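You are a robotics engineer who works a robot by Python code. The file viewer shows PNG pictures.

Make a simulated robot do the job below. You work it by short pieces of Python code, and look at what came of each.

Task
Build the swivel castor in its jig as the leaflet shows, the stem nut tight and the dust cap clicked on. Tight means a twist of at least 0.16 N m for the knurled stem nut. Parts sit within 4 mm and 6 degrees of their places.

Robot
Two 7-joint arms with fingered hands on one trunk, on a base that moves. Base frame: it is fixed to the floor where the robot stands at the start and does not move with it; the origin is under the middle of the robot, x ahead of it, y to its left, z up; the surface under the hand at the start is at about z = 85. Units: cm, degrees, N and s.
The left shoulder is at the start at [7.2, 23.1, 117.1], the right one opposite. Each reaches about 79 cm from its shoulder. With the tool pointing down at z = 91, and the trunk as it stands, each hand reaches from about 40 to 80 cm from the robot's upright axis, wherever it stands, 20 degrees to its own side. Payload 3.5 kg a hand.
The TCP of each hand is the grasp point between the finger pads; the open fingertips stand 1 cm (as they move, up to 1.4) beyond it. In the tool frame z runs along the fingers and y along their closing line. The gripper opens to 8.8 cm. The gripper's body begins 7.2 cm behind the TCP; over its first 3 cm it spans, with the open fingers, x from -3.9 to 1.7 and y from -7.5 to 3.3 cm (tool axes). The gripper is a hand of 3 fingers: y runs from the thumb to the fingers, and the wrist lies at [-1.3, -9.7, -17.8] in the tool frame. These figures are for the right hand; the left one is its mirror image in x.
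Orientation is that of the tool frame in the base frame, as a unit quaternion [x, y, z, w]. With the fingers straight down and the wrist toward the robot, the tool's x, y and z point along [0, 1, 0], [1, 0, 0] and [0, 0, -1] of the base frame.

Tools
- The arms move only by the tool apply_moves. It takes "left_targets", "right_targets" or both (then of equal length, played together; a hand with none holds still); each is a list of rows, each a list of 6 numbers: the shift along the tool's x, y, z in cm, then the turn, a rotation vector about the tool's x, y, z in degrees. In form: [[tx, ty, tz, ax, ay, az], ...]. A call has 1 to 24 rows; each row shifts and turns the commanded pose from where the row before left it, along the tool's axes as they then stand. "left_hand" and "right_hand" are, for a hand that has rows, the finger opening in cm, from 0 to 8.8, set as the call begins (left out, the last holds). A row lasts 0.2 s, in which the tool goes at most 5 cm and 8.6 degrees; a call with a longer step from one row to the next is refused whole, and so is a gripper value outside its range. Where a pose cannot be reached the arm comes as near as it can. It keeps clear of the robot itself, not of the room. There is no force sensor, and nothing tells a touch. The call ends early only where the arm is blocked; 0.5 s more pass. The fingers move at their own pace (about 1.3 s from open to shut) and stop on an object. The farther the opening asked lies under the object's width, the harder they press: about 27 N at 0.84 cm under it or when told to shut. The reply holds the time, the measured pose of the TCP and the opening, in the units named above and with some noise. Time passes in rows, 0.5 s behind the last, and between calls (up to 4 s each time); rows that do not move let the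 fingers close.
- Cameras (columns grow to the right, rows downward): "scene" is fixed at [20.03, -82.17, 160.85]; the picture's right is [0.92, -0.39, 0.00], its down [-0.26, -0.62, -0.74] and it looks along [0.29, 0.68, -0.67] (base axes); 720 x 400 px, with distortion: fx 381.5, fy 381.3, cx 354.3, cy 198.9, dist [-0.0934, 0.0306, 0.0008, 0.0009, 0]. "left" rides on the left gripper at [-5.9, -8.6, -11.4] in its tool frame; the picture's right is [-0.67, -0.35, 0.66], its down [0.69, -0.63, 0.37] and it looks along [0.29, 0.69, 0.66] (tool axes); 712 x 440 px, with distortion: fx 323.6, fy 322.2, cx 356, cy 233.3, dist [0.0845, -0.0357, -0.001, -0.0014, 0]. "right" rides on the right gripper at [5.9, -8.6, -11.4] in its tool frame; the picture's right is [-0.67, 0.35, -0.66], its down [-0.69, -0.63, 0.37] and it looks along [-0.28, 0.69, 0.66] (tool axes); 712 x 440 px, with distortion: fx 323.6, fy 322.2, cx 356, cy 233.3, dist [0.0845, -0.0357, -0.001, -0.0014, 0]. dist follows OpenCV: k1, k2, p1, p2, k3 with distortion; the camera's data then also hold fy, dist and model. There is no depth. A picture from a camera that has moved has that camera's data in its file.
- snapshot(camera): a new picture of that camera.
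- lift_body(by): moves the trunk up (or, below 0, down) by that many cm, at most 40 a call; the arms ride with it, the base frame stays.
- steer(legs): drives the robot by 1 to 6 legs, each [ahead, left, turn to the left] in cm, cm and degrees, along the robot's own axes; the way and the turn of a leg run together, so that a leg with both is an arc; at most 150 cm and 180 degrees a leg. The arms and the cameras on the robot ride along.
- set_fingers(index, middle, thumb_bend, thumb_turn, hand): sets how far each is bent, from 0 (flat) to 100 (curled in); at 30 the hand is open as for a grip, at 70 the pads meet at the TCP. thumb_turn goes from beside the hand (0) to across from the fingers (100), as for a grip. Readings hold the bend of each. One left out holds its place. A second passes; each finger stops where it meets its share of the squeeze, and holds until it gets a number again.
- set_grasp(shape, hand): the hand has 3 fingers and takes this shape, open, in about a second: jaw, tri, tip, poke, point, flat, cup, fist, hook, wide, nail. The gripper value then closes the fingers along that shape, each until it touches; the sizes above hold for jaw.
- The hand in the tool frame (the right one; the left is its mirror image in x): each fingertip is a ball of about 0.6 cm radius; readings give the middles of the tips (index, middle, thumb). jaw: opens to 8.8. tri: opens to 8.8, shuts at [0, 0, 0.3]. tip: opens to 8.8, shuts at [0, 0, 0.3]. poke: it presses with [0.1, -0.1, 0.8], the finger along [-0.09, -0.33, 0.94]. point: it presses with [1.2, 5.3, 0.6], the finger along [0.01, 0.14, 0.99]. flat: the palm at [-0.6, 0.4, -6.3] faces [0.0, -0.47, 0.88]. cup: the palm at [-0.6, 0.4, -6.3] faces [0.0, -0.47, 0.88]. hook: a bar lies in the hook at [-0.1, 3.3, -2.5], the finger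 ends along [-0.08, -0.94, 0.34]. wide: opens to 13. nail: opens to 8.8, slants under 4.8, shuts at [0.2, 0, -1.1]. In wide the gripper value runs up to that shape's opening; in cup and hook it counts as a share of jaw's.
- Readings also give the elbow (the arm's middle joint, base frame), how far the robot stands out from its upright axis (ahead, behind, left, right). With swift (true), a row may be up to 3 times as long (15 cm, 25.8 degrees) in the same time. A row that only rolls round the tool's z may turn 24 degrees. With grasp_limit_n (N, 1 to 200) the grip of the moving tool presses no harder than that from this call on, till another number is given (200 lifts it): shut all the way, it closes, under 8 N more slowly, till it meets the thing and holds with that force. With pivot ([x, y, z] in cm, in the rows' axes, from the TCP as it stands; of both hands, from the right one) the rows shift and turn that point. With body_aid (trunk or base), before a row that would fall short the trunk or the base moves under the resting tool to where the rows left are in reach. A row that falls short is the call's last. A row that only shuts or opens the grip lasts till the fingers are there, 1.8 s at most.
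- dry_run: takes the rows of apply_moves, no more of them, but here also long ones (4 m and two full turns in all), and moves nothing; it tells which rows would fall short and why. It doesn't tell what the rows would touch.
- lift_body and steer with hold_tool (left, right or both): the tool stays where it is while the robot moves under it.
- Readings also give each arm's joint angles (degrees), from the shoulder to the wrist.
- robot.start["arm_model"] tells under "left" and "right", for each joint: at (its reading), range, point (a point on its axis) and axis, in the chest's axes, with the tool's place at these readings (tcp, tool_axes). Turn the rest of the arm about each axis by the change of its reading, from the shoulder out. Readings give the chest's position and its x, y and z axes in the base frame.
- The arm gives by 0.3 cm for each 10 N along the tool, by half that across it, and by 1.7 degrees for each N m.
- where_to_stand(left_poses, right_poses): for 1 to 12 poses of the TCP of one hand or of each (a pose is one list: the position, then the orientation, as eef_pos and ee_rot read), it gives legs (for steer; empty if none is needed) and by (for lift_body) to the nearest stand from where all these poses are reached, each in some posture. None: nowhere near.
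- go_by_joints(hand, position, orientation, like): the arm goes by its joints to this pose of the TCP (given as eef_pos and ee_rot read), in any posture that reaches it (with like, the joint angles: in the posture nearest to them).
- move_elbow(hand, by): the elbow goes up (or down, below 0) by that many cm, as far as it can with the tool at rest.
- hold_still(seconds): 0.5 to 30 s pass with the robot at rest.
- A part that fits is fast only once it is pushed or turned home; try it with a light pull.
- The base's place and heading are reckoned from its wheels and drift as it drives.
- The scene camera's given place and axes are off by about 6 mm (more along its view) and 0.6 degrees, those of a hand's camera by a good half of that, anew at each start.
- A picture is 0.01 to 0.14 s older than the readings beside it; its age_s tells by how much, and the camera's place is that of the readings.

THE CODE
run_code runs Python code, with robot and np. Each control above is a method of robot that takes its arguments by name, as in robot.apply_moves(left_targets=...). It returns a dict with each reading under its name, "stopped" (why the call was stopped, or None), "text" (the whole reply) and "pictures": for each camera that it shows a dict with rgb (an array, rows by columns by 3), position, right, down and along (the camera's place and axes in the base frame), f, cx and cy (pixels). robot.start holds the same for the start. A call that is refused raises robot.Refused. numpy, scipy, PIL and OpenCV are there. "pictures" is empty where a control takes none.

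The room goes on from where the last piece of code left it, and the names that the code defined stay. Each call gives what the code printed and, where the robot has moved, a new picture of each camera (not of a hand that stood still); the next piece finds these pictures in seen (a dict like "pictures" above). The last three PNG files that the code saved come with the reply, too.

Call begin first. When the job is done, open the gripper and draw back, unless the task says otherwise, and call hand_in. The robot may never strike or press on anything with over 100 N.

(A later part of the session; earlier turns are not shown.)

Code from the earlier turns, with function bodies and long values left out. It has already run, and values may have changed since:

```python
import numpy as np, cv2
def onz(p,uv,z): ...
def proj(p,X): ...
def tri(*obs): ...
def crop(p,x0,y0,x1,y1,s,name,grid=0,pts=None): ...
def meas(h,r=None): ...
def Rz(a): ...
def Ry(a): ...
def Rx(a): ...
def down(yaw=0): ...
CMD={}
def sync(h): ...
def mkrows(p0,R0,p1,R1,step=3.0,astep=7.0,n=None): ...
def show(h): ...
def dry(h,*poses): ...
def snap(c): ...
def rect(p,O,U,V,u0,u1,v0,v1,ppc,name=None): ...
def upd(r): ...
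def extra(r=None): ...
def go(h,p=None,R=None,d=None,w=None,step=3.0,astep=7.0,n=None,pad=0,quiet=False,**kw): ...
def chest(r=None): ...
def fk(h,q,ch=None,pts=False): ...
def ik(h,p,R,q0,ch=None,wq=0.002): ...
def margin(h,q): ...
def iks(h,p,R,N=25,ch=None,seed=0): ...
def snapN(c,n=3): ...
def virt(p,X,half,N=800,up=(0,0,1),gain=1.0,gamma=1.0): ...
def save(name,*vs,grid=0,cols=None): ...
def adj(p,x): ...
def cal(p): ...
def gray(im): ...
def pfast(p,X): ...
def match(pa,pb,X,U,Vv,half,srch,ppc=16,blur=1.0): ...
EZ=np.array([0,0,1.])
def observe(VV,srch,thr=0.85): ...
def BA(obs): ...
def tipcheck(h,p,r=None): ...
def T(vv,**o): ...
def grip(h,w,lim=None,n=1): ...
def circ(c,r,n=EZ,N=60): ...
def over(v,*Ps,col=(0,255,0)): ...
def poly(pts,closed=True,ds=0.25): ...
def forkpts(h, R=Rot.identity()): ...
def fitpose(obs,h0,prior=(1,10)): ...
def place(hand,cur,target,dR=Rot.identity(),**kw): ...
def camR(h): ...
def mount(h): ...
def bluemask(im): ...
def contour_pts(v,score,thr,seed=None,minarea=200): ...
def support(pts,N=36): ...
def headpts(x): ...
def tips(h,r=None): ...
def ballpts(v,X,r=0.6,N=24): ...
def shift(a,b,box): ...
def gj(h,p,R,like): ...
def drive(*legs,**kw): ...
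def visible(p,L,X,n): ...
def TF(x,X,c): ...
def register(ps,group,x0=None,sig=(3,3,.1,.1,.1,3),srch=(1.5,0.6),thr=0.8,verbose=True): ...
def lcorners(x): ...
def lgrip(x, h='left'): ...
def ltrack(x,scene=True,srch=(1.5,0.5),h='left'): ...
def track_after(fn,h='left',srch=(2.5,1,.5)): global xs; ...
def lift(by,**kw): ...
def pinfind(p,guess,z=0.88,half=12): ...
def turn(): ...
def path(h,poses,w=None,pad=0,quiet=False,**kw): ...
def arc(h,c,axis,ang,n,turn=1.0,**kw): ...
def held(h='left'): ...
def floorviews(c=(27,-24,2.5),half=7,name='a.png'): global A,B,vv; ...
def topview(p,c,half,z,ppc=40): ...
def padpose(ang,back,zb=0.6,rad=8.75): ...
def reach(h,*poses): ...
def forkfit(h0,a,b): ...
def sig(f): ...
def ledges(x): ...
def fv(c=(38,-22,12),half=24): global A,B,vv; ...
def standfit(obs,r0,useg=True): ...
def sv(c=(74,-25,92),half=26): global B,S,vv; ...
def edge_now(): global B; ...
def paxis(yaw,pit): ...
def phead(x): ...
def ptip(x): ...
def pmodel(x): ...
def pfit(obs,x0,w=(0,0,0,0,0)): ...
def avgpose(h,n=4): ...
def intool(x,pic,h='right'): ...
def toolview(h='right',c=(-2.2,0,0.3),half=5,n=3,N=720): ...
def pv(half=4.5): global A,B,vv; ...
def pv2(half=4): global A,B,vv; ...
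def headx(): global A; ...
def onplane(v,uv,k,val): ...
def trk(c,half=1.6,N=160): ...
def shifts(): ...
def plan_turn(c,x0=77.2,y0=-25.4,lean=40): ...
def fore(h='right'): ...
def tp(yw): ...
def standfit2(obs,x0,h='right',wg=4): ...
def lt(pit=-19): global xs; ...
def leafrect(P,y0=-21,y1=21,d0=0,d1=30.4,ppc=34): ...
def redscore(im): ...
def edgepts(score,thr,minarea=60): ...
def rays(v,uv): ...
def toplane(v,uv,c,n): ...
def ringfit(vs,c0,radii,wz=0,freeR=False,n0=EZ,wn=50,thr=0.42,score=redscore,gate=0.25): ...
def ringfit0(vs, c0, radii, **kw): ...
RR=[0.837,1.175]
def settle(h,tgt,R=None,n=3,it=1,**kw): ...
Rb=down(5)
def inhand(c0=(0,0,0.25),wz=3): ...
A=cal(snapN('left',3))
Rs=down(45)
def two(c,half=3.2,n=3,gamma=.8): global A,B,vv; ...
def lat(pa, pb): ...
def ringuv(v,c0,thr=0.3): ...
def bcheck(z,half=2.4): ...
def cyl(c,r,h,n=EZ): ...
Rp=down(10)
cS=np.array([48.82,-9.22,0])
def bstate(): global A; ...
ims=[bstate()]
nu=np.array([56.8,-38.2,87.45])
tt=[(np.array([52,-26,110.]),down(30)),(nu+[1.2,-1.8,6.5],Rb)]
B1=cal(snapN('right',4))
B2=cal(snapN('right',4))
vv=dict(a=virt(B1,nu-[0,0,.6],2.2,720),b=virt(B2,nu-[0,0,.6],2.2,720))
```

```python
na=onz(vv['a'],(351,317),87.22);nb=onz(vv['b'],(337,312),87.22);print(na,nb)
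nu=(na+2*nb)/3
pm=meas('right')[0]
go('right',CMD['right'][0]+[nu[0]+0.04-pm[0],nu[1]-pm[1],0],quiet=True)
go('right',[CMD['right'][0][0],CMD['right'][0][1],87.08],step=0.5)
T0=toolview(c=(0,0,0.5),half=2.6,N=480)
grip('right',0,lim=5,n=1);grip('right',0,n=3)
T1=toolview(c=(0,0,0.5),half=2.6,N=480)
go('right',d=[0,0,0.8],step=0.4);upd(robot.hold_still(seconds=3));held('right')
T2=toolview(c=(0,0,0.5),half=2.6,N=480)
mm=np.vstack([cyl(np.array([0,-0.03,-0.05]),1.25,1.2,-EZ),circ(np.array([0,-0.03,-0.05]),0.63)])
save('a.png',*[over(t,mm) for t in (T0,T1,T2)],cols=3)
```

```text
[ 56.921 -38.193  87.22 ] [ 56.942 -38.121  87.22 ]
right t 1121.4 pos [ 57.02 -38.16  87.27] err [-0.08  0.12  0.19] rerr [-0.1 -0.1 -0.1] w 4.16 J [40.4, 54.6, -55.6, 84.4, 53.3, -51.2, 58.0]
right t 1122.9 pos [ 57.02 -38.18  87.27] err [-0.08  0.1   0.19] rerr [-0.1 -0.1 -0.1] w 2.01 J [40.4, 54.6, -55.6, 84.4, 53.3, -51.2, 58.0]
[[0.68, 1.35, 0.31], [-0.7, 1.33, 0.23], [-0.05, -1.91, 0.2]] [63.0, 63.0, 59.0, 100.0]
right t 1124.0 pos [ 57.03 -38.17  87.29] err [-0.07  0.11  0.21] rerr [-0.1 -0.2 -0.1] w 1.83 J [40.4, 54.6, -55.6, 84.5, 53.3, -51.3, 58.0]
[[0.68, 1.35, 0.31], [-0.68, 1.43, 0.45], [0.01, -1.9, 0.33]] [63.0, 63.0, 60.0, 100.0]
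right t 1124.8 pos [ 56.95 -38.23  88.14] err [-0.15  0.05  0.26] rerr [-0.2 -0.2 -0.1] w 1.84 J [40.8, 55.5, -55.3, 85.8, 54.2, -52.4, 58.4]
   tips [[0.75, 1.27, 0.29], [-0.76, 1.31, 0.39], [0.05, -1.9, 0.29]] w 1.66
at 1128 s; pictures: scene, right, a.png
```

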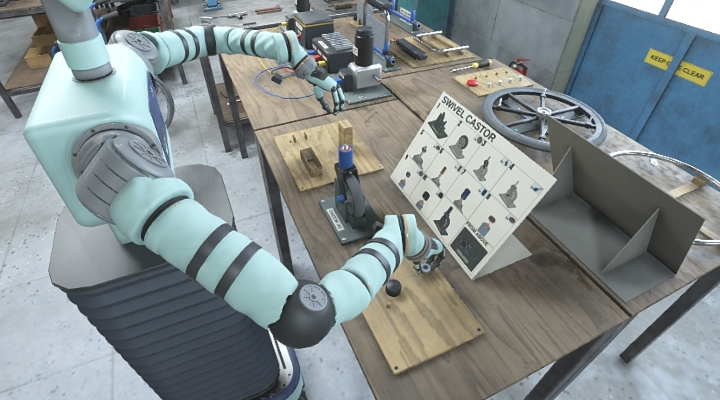

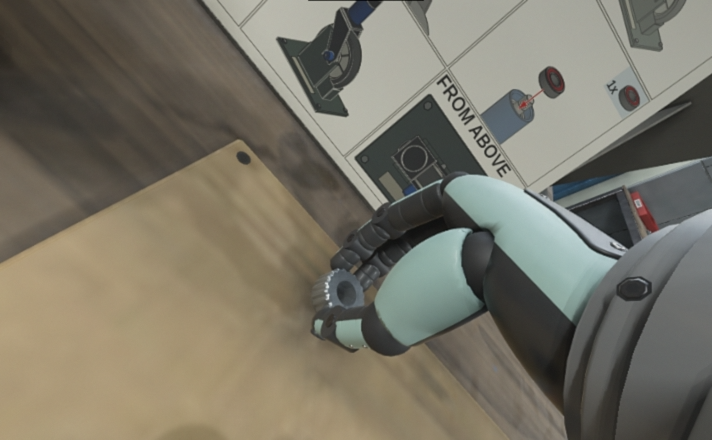

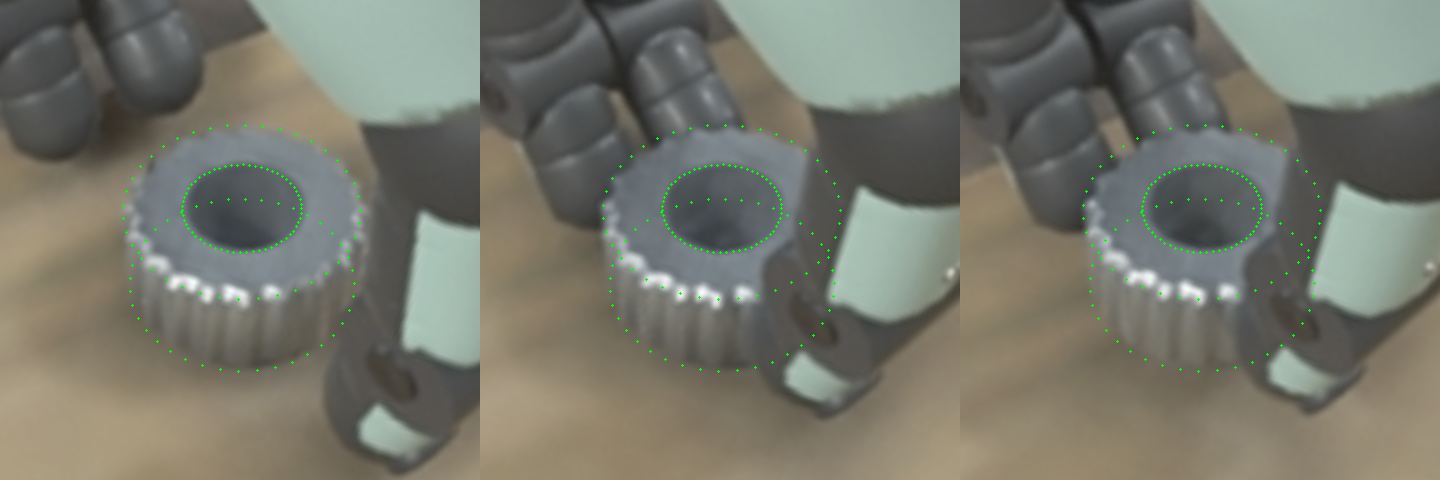

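```python
SC=np.array([48.83,-9.40,0]);Rn=down(70)
tt=[(np.array([55,-36,97.]),down(15)),(np.array([50,-24,111.]),down(50)),(SC+[0,0,110.5],Rn),(SC+[0,0,109.0],Rn)]
assert reach('right',*tt,*[(SC+[0,0,107.3],down(y)) for y in (70,40,5)])
for t in tt: go('right',*t,step=2.5,astep=5,quiet=True)
show('right');held('right')
two(np.array([48.8,-9.3,107.4]),2.8)
save('a.png',*vv.values(),grid=50)
```

```text
right t 1134.1 pos [ 48.75  -9.25 108.96] err [-0.08  0.15 -0.04] rerr [-0.2 -0.2 -0.3] w 1.79 J [71.4, 42.0, -58.2, 100.5, 100.5, -72.7, 20.8]
   tips [[0.75, 1.28, 0.26], [-0.72, 1.28, 0.4], [0.01, -1.86, 0.24]] w 1.79
at 1134 s; pictures: scene, right, a.png
```

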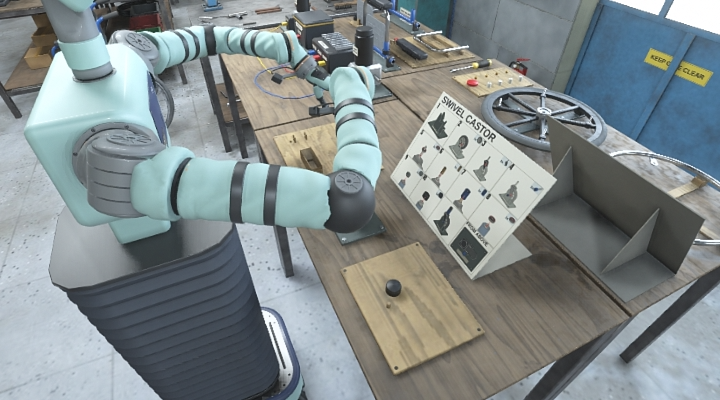

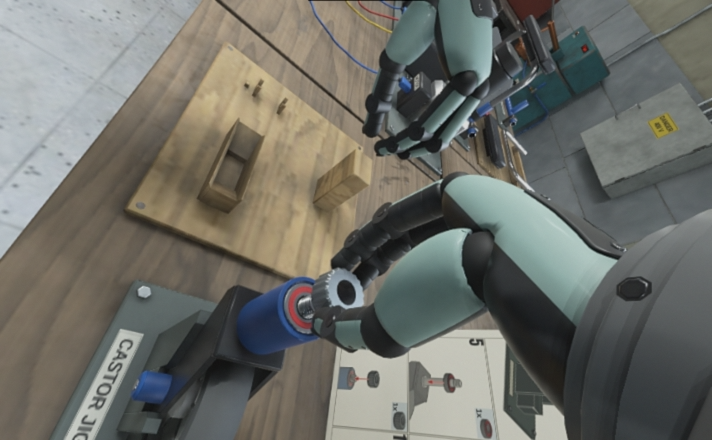

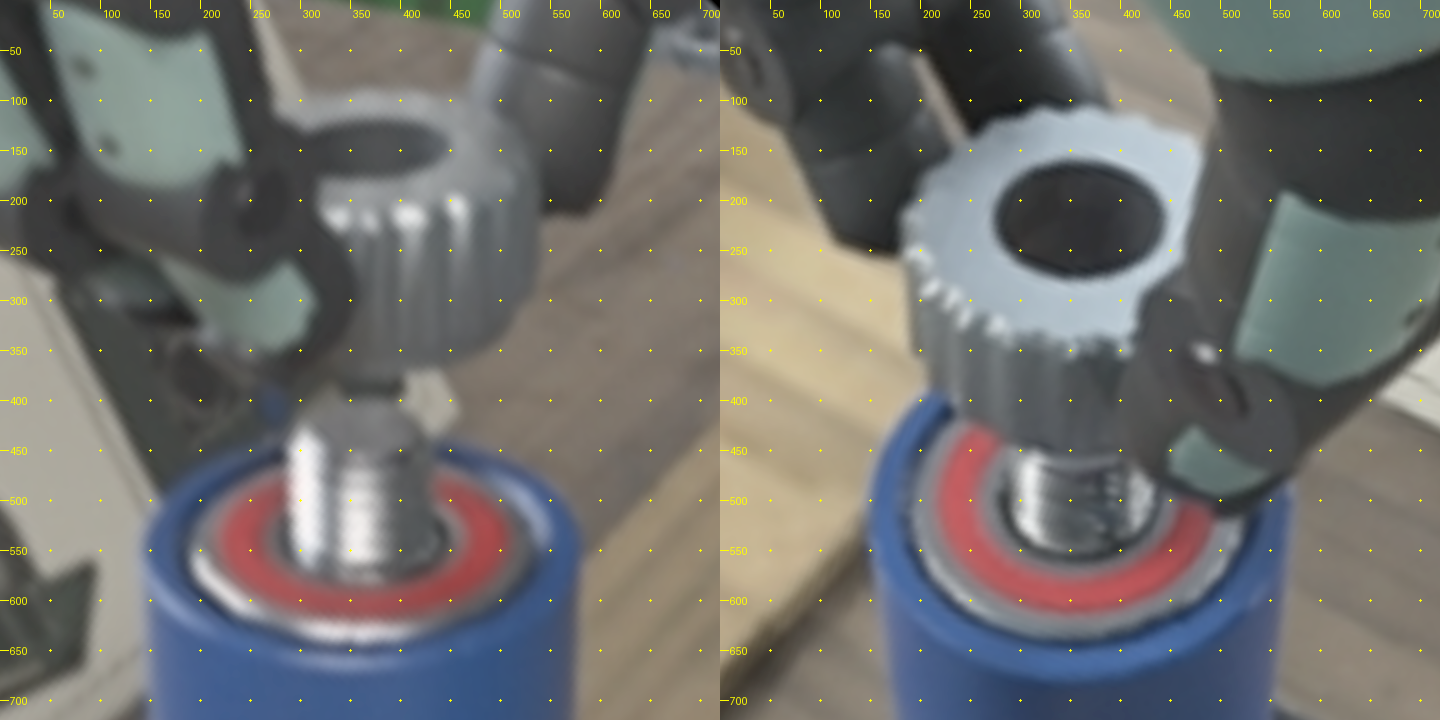

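```python
d=lat((361,425),(360,440))-lat((374,150),(360,219));print(d)
go('right',d=[d[0],d[1],-0.85],step=0.3)
def nv(half=2.6,N=480):
    global A
    A=cal(snapN('left',2));return virt(A,(48.8,-9.3,106.8),half,N,gamma=.8)
two(np.array([48.8,-9.3,107.0]),2.4);va,vb=vv['a'],vv['b']
save('a.png',va,vb,grid=50)
```

```text
[0.08  0.056]
right t 1135.0 pos [ 48.77  -9.26 108.17] err [-0.14  0.08  0.02] rerr [-0.2 -0.2 -0.3] w 1.79 J [70.6, 41.6, -58.5, 100.1, 99.4, -72.1, 20.2]
at 1135 s; pictures: scene, right, a.png
```

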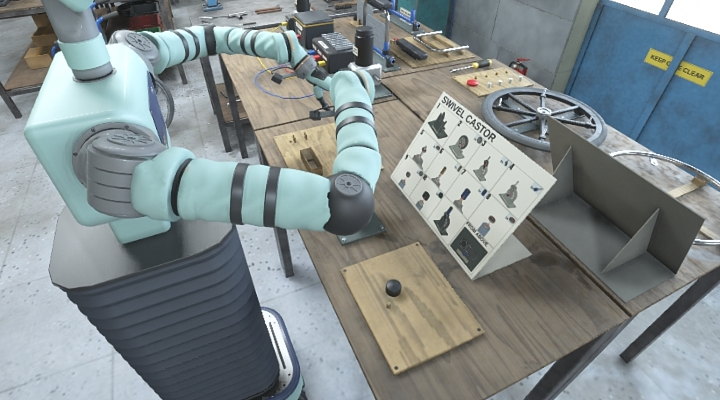

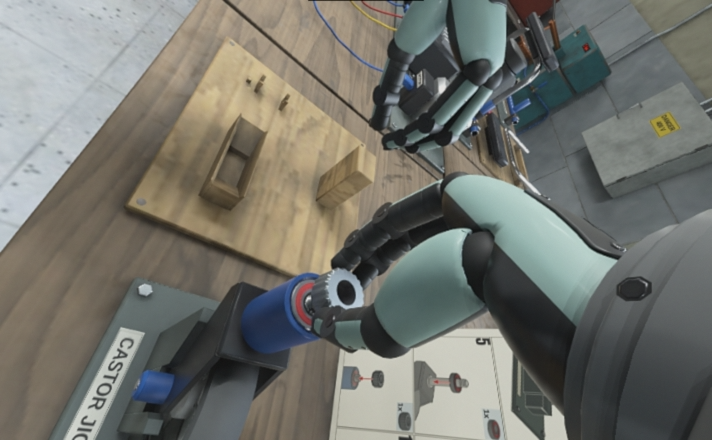

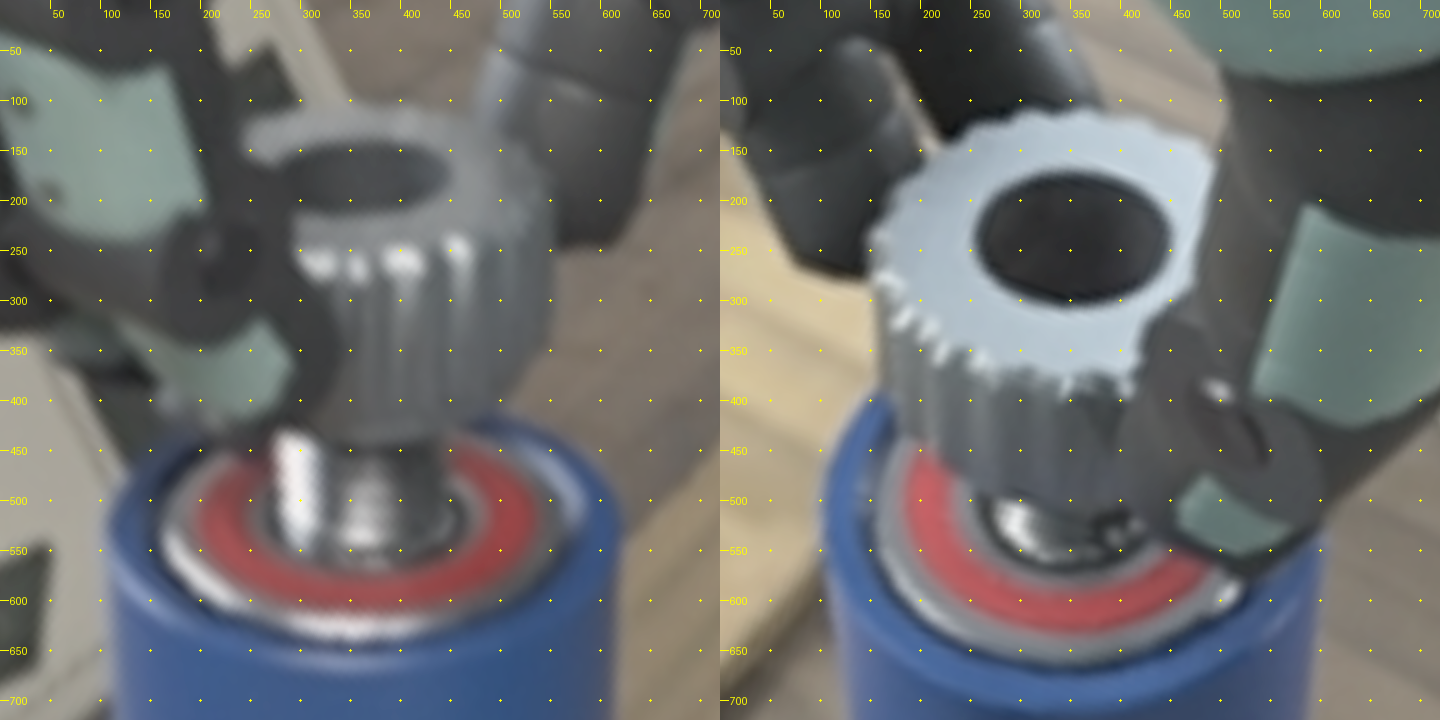

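```python
import inspect
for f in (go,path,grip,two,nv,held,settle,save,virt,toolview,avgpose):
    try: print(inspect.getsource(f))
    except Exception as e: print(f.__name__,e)
show('right'); show('left')
save('a.png',nv(),toolview())
```

```text
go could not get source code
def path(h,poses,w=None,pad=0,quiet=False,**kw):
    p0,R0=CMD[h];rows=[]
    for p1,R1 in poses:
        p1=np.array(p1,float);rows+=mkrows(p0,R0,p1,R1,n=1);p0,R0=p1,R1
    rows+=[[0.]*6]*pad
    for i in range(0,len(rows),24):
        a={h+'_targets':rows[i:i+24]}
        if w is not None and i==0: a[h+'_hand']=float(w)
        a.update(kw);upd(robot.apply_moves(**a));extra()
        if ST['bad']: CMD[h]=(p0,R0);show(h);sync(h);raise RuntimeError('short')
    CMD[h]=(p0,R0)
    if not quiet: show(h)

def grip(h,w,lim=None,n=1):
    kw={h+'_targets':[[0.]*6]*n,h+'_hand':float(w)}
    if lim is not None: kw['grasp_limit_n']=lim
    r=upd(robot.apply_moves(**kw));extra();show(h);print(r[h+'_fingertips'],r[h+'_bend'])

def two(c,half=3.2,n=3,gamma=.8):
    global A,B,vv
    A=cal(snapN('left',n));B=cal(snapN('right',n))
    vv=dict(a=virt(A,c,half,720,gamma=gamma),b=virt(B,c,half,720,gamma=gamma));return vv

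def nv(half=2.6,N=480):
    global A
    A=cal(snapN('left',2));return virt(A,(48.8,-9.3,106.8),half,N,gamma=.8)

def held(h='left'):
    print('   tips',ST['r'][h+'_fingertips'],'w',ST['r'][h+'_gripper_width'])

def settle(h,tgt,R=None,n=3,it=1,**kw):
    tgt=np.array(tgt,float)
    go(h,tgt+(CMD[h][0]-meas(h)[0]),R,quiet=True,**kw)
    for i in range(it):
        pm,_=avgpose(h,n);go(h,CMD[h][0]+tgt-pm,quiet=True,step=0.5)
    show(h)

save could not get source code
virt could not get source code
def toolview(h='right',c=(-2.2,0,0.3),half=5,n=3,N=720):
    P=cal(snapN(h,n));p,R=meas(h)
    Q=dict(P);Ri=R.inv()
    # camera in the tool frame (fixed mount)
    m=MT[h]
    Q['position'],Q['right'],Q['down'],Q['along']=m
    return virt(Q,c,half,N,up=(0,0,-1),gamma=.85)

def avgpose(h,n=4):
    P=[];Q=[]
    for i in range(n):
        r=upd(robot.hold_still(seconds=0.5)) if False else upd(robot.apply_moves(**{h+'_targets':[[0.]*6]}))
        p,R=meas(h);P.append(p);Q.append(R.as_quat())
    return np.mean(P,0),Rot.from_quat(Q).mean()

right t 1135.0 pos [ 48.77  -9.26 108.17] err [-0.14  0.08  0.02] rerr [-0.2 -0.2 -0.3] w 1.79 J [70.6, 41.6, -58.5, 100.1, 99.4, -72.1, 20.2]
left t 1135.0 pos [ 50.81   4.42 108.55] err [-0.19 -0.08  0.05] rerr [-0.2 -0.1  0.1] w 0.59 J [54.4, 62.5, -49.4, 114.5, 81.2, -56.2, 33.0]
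at 1135 s; pictures: a.png
```

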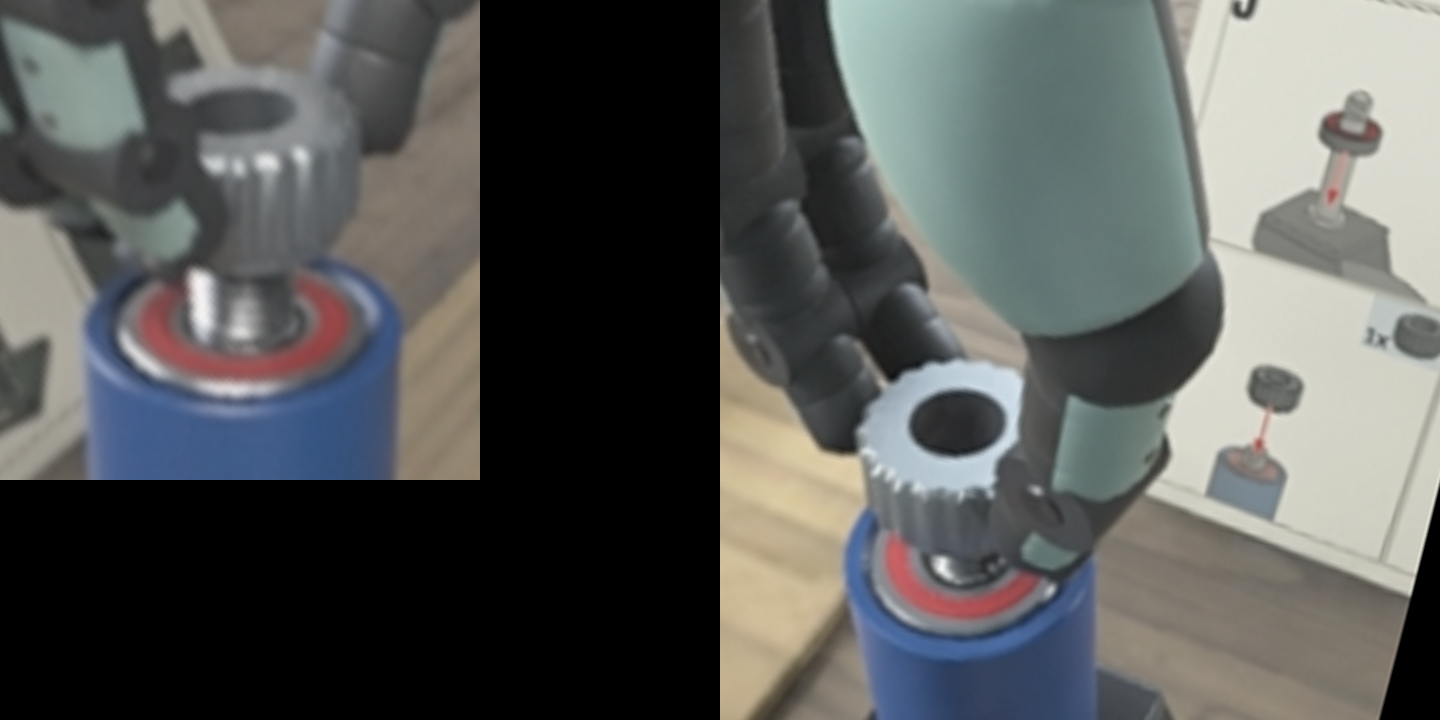

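```python
V=[]
for z in (107.9,107.7,107.5):
    go('right',(48.91,-9.34,z),Rn,step=0.15,quiet=True)
    p,R=avgpose('right',2);print(z,np.round(p-CMD['right'][0],2));held('right')
    V.append(nv())
save('a.png',*V,cols=3)
```

```text
107.9 [-0.22  0.1   0.04]
   tips [[0.75, 1.28, 0.26], [-0.72, 1.28, 0.4], [0.01, -1.86, 0.24]] w 1.79
107.7 [-0.03  0.11  0.15]
   tips [[0.75, 1.28, 0.26], [-0.72, 1.28, 0.4], [0.01, -1.86, 0.24]] w 1.79
107.5 [-0.14  0.1   0.27]
   tips [[0.75, 1.28, 0.26], [-0.72, 1.28, 0.4], [0.01, -1.86, 0.24]] w 1.84
at 1139 s; pictures: scene, right, a.png
```

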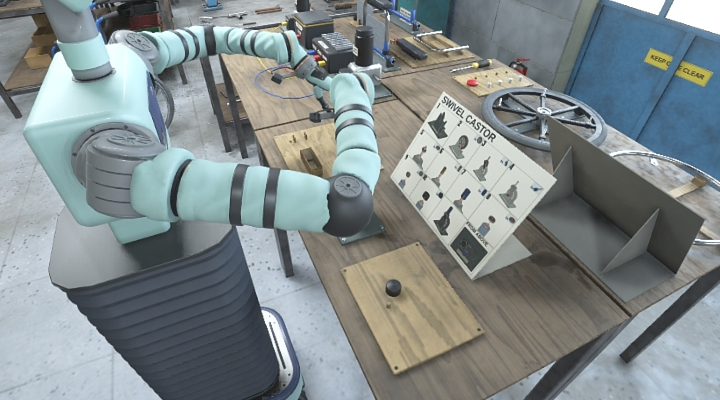

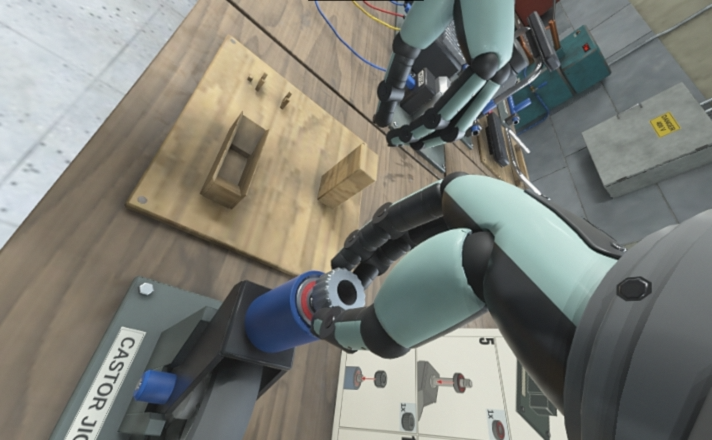

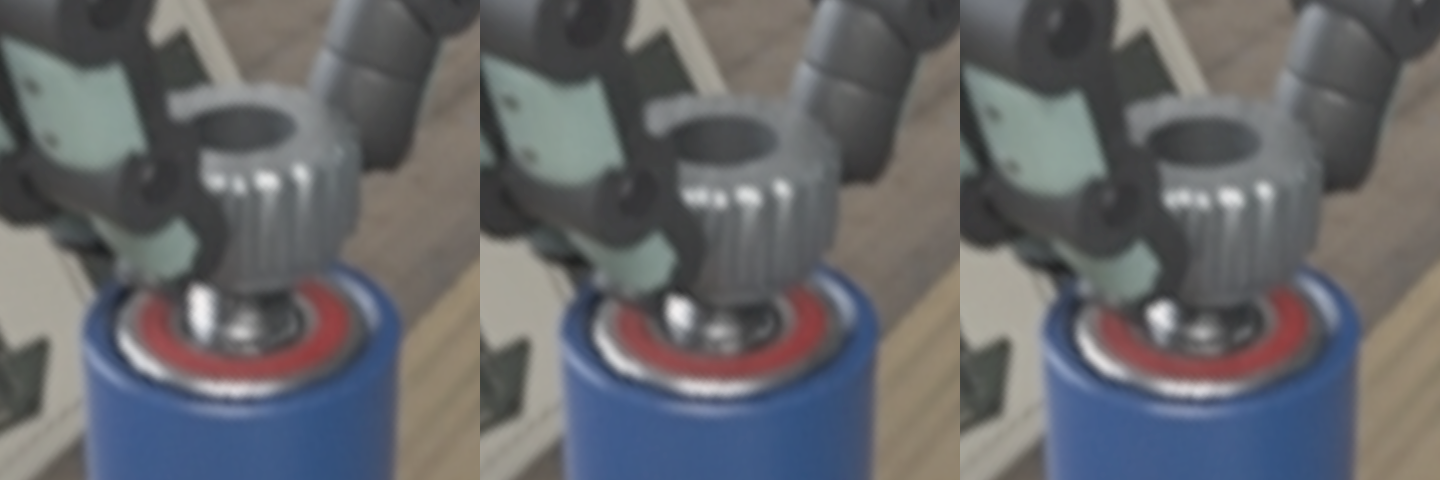

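```python
two((48.8,-9.3,106.8),2.4)
save('a.png',vv['a'],vv['b'],grid=True)
show('right')
```

```text
right t 1138.6 pos [ 48.77  -9.24 107.77] err [-0.14  0.1   0.27] rerr [-0.1 -0.3 -0.3] w 1.84 J [70.0, 41.4, -58.6, 99.8, 98.8, -71.6, 19.8]
at 1139 s; pictures: a.png
```

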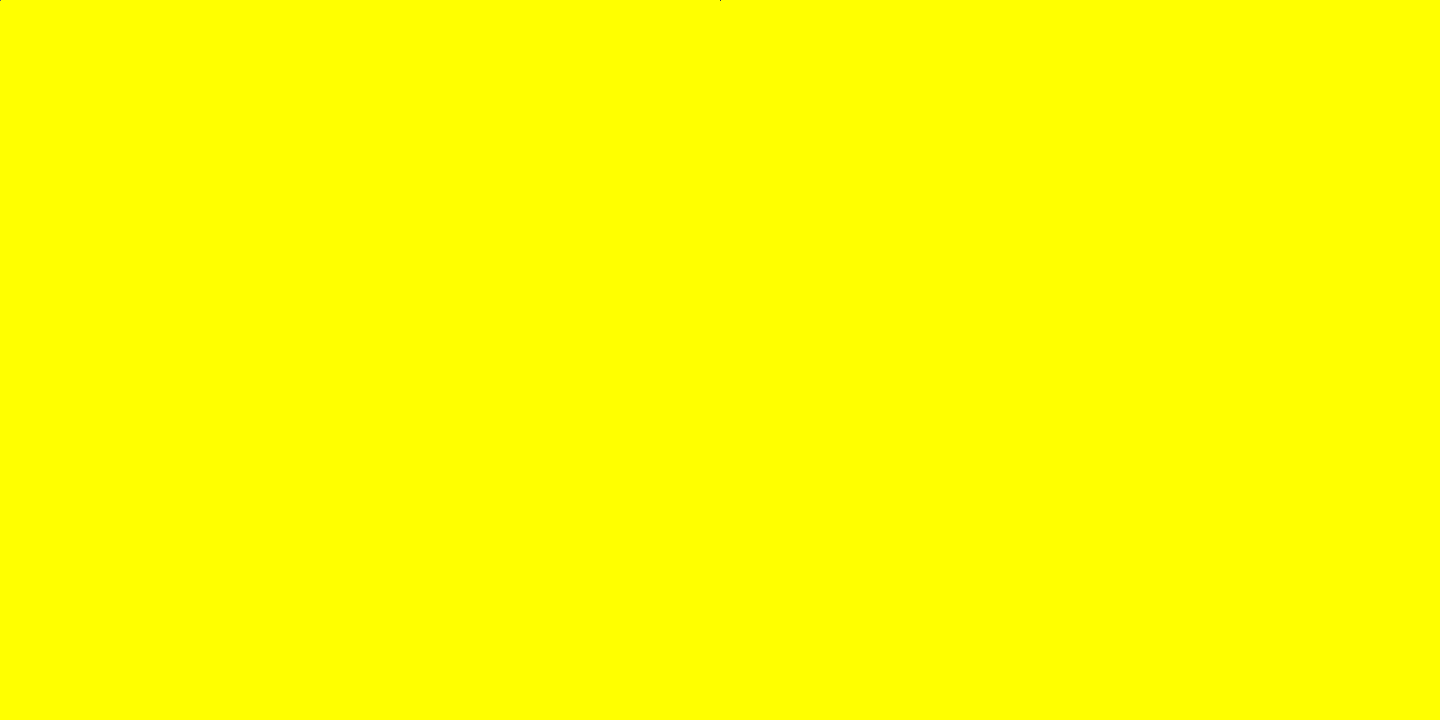

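```python
save('a.png',vv['a'],vv['b'],grid=60)
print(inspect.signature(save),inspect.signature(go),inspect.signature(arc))
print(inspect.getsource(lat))
```

```text
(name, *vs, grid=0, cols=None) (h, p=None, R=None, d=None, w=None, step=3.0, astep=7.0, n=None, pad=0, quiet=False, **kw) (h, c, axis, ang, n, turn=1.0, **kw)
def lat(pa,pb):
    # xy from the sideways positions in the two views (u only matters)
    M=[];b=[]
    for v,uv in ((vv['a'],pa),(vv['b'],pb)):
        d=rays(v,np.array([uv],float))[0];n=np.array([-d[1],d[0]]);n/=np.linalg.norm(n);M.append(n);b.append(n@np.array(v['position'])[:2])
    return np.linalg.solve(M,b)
at 1139 s; pictures: a.png
```

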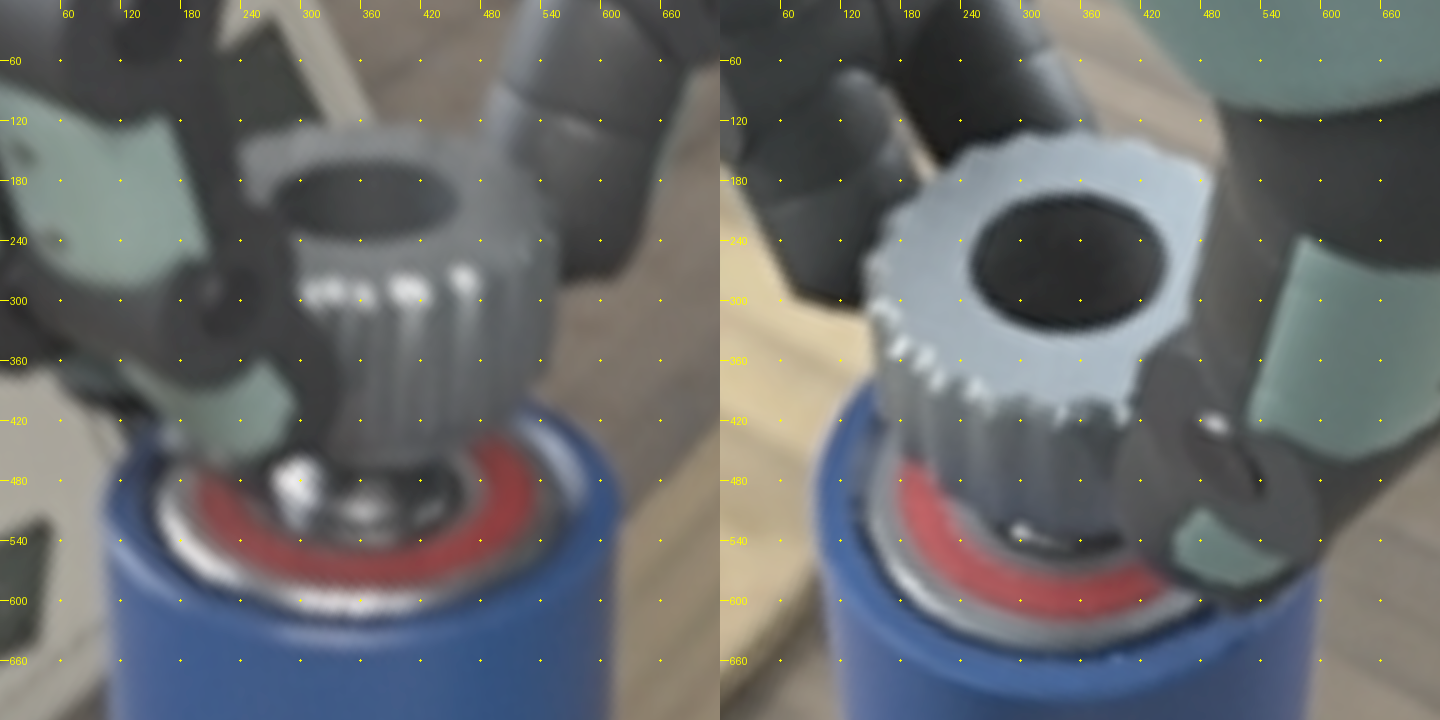

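```python
V=[nv()]
P0=np.array([48.91,-9.34,107.55])
for y in (40,10):
    assert reach('right',(P0,down(y)))
    go('right',P0,down(y),astep=5,quiet=True)
    p,R=avgpose('right',2);print(y,np.round(p-CMD['right'][0],2));show('right');held('right')
    V.append(nv())
save('a.png',*V,cols=3)
save('b.png',toolview())
```

```text
40 [ 0.08 -0.05  0.2 ]
right t 1141.2 pos [ 48.99  -9.39 107.74] err [ 0.08 -0.05  0.19] rerr [-0.  -0.1  0.1] w 2.05 J [73.3, 41.8, -64.1, 108.4, 79.7, -79.2, 66.4]
   tips [[0.87, 1.28, 0.34], [-0.71, 1.33, 0.29], [0.0, -1.89, 0.2]] w 2.05
10 [ 0.06 -0.09  0.22]
right t 1143.5 pos [ 48.97  -9.43 107.77] err [ 0.06 -0.09  0.22] rerr [-0.2 -0.1 -0.2] w 1.66 J [79.7, 36.8, -70.6, 109.6, 79.4, -101.3, 111.8]
   tips [[0.66, 1.39, 0.39], [-0.7, 1.41, 0.3], [-0.05, -1.85, 0.37]] w 1.66
at 1144 s; pictures: scene, right, a.png, b.png
```

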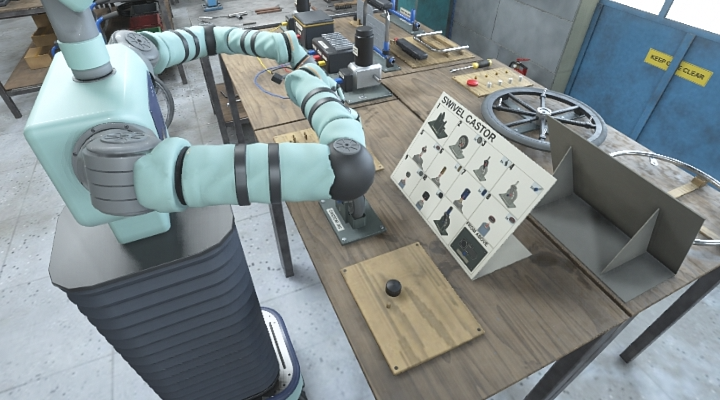

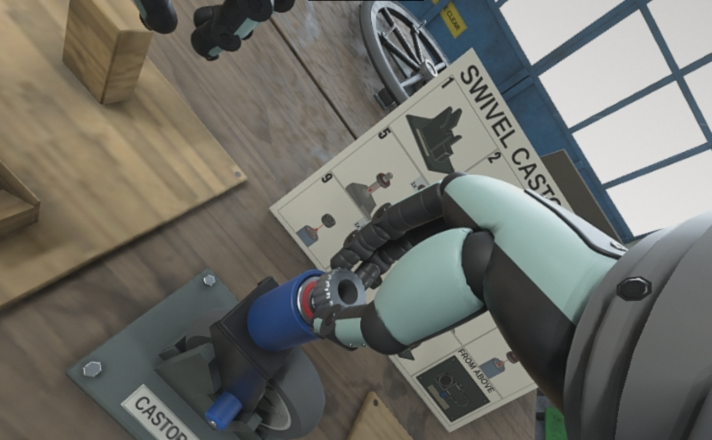

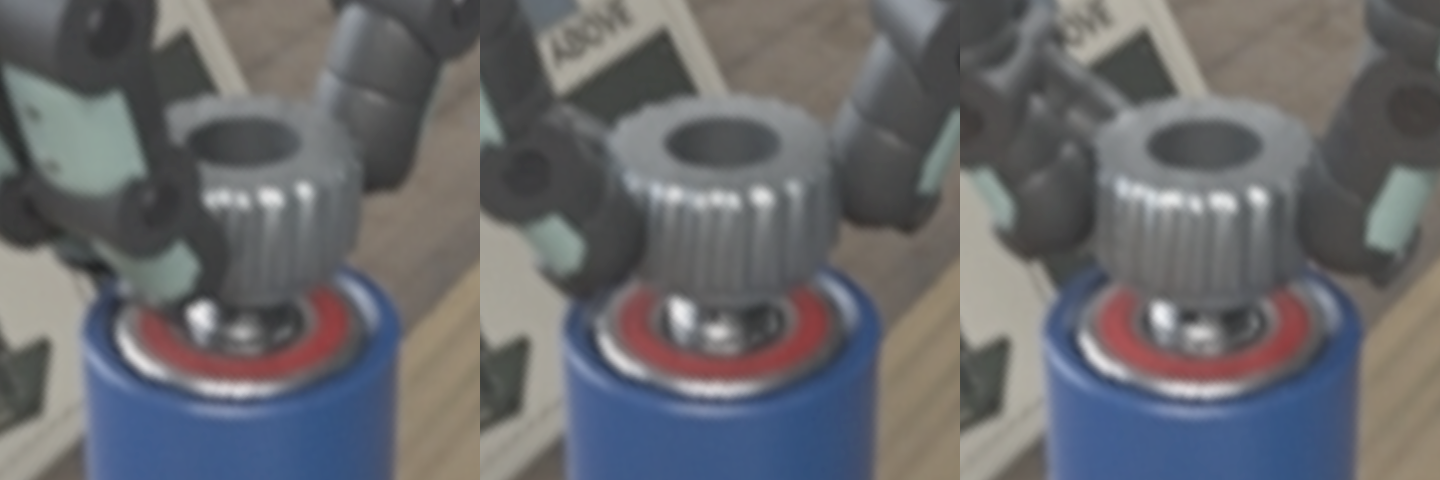

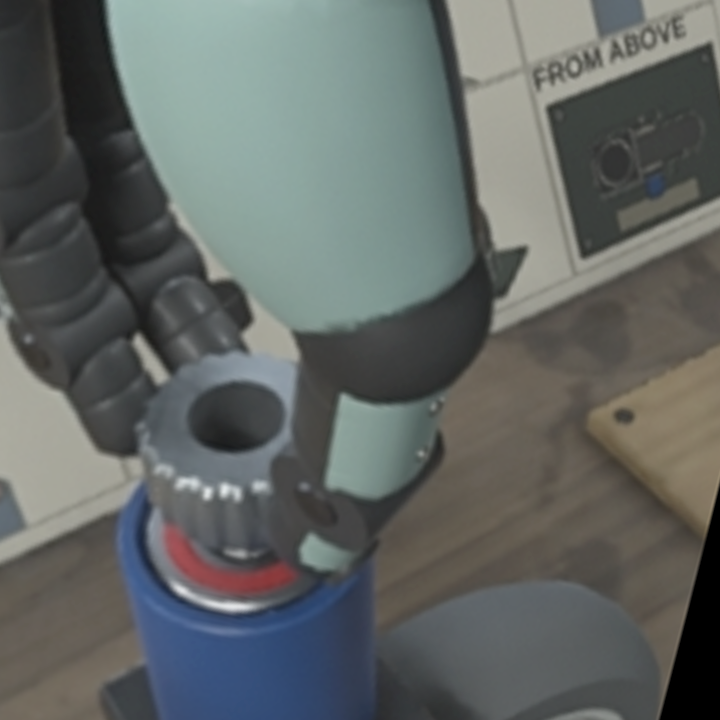

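```python
V=[nv()]
go('right',(48.91,-9.34,107.95),down(10),step=0.15,quiet=True)
p,R=avgpose('right',2);print(np.round(p-CMD['right'][0],2));held('right')
V.append(nv())
go('right',(48.91,-9.34,107.6),down(10),step=0.15,quiet=True)
p,R=avgpose('right',2);print(np.round(p-CMD['right'][0],2));held('right')
V.append(nv())
save('a.png',*V,cols=3,grid=40)
```

```text
[-0.04  0.06 -0.01]
   tips [[0.78, 1.33, 0.32], [-0.68, 1.42, 0.4], [0.03, -1.99, 0.29]] w 1.61
[0.02 0.09 0.05]
   tips [[0.78, 1.33, 0.32], [-0.68, 1.42, 0.4], [0.0, -1.97, 0.12]] w 1.82
at 1147 s; pictures: scene, a.png
```

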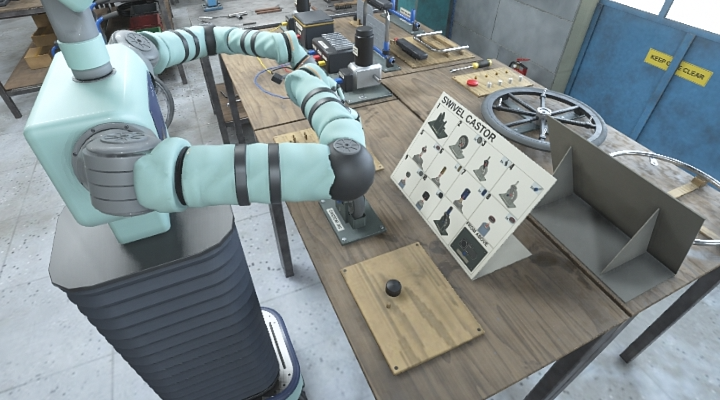

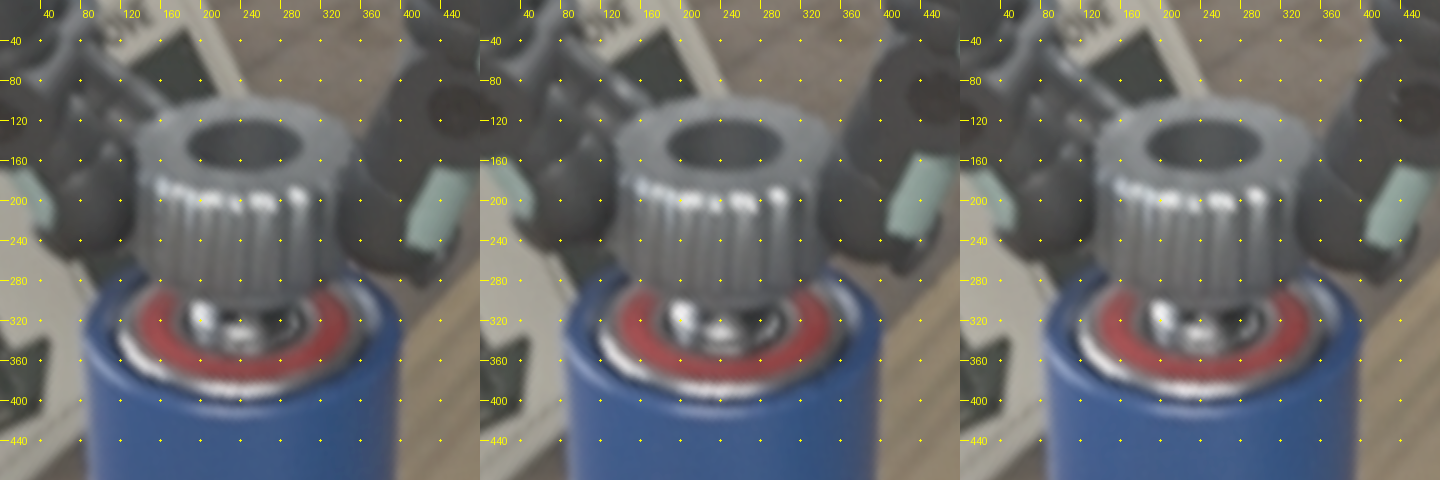

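```python
XY=(48.89,-9.33)
def roll(h,z,y0,y1,step=12,pad=0,**kw):
    n=int(np.ceil(abs(y1-y0)/step))
    z0=CMD[h][0][2]
    if abs(z-z0)>1e-6: go(h,(XY[0],XY[1],z),down(y0),step=0.3,quiet=True)
    path(h,[((XY[0],XY[1],z),down(y)) for y in np.linspace(y0,y1,n+1)[1:]],pad=pad,quiet=True,**kw)
def gq(h,w,lim=None,n=1):
    kw={h+'_targets':[[0.]*6]*n,h+'_hand':float(w)}
    if lim is not None: kw['grasp_limit_n']=lim
    upd(robot.apply_moves(**kw));extra()
print(reach('right',*[((XY[0],XY[1],107.7),down(y)) for y in (30,60,90,120)]))
gq('right',4.2);held('right')
go('right',(XY[0],XY[1],107.75),down(10),quiet=True)
V=[nv()]
roll('right',107.75,10,115,step=8)
show('right');V.append(nv())
save('a.png',*V,cols=3,grid=40)
```

```text
True
   tips [[0.82, 2.68, 0.4], [-0.7, 2.66, 0.28], [0.03, -2.76, 0.14]] w 4.2
right t 1152.0 pos [ 48.84  -9.2  107.72] err [-0.05  0.13 -0.03] rerr [ 0.  -0.1  0.2] w 4.18 J [73.1, 31.6, -55.2, 76.8, 134.7, -95.7, -31.1]
at 1152 s; pictures: scene, right, a.png
```

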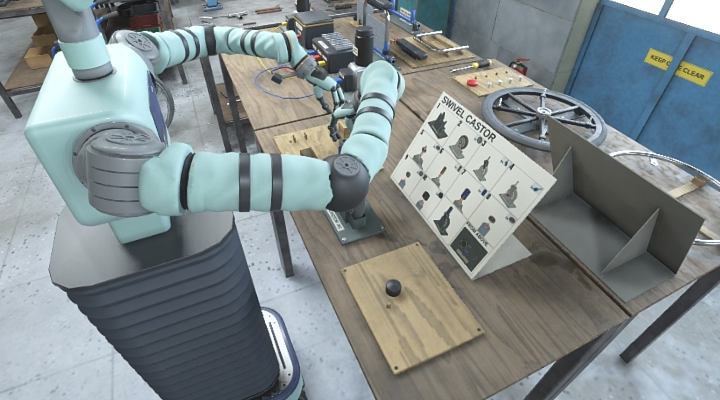

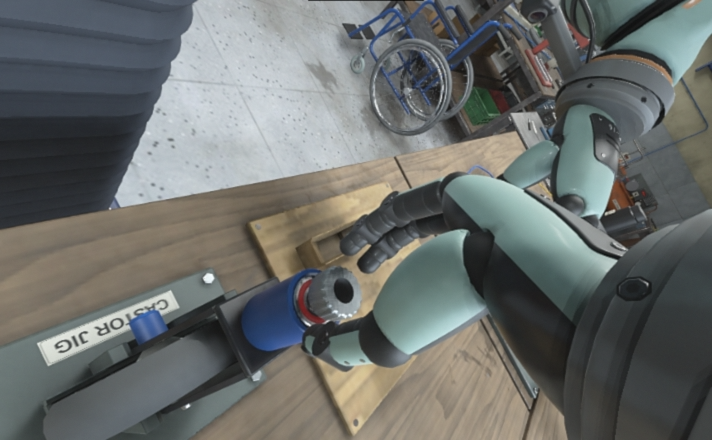

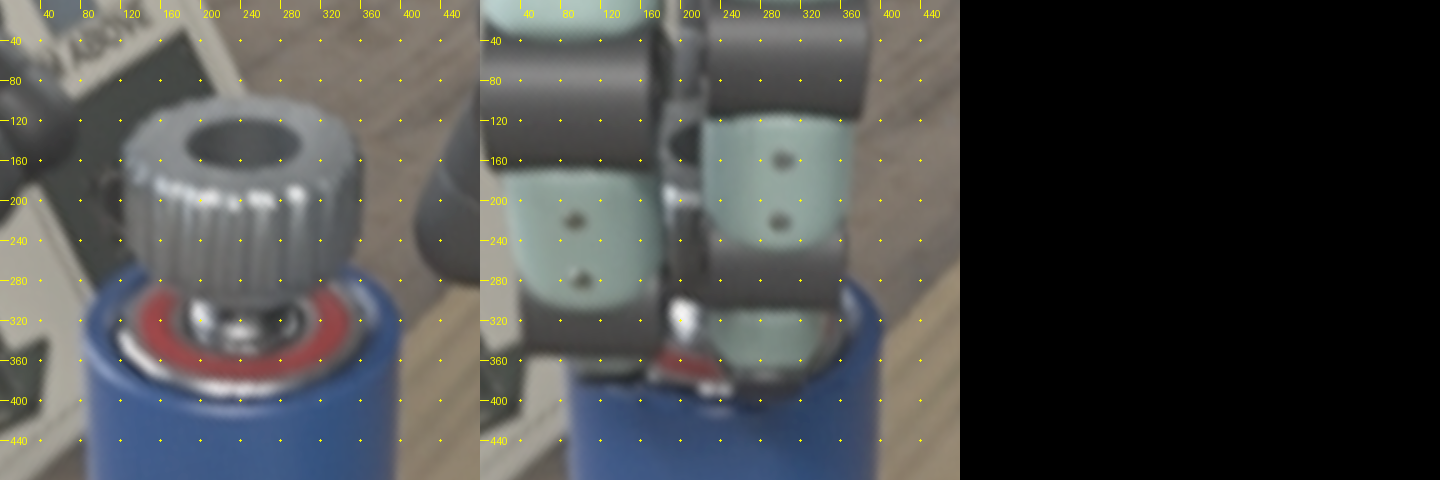

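```python
def close(lim):
    gq('right',0,lim=lim,n=1);gq('right',0,n=2)
def turn(z,y0,y1,dz=-0.08,step=8):
    n=int(np.ceil(abs(y1-y0)/step))
    path('right',[((XY[0],XY[1],z+dz*min(1,2*k/n)),down(y)) for k,y in enumerate(np.linspace(y0,y1,n+1)[1:],1)],quiet=True)
V=[]
close(5);held('right');show('right')
turn(107.75,115,10,dz=-0.12);held('right');show('right');V.append(nv())
gq('right',4.2);V.append(nv())
roll('right',107.68,10,115,step=8)
close(5);held('right')
turn(107.68,115,10,dz=-0.12);held('right');show('right')
gq('right',4.2);V.append(nv())
save('a.png',*V,cols=3,grid=40)
```

```text
tips [[0.73, 1.4, 0.45], [-0.68, 1.36, 0.34], [0.02, -1.96, 0.33]] w 1.81
right t 1154.0 pos [ 48.84  -9.24 107.74] err [-0.05  0.09 -0.01] rerr [-0.1 -0.2 -0. ] w 1.81 J [73.1, 31.7, -55.2, 76.9, 134.6, -95.5, -30.9]
   tips [[0.68, 1.33, 0.23], [-0.69, 1.4, 0.31], [0.0, -1.75, 0.27]] w 1.7
right t 1157.2 pos [ 48.83  -9.38 107.71] err [-0.06 -0.05  0.08] rerr [ 0.  -0.2 -0.2] w 1.7 J [81.6, 37.6, -72.9, 109.9, 79.4, -99.1, 112.5]
   tips [[0.65, 1.47, 0.35], [-0.85, 1.39, 0.27], [0.08, -1.9, 0.28]] w 1.93
   tips [[0.83, 1.31, 0.29], [-0.66, 1.47, 0.33], [-0.04, -1.72, 0.27]] w 1.72
right t 1167.4 pos [ 48.71  -9.35 107.55] err [-0.18 -0.02 -0.01] rerr [-0.1 -0.2 -0.2] w 1.72 J [83.1, 37.9, -74.8, 109.8, 79.1, -97.4, 112.9]
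at 1169 s; pictures: scene, right, a.png
```

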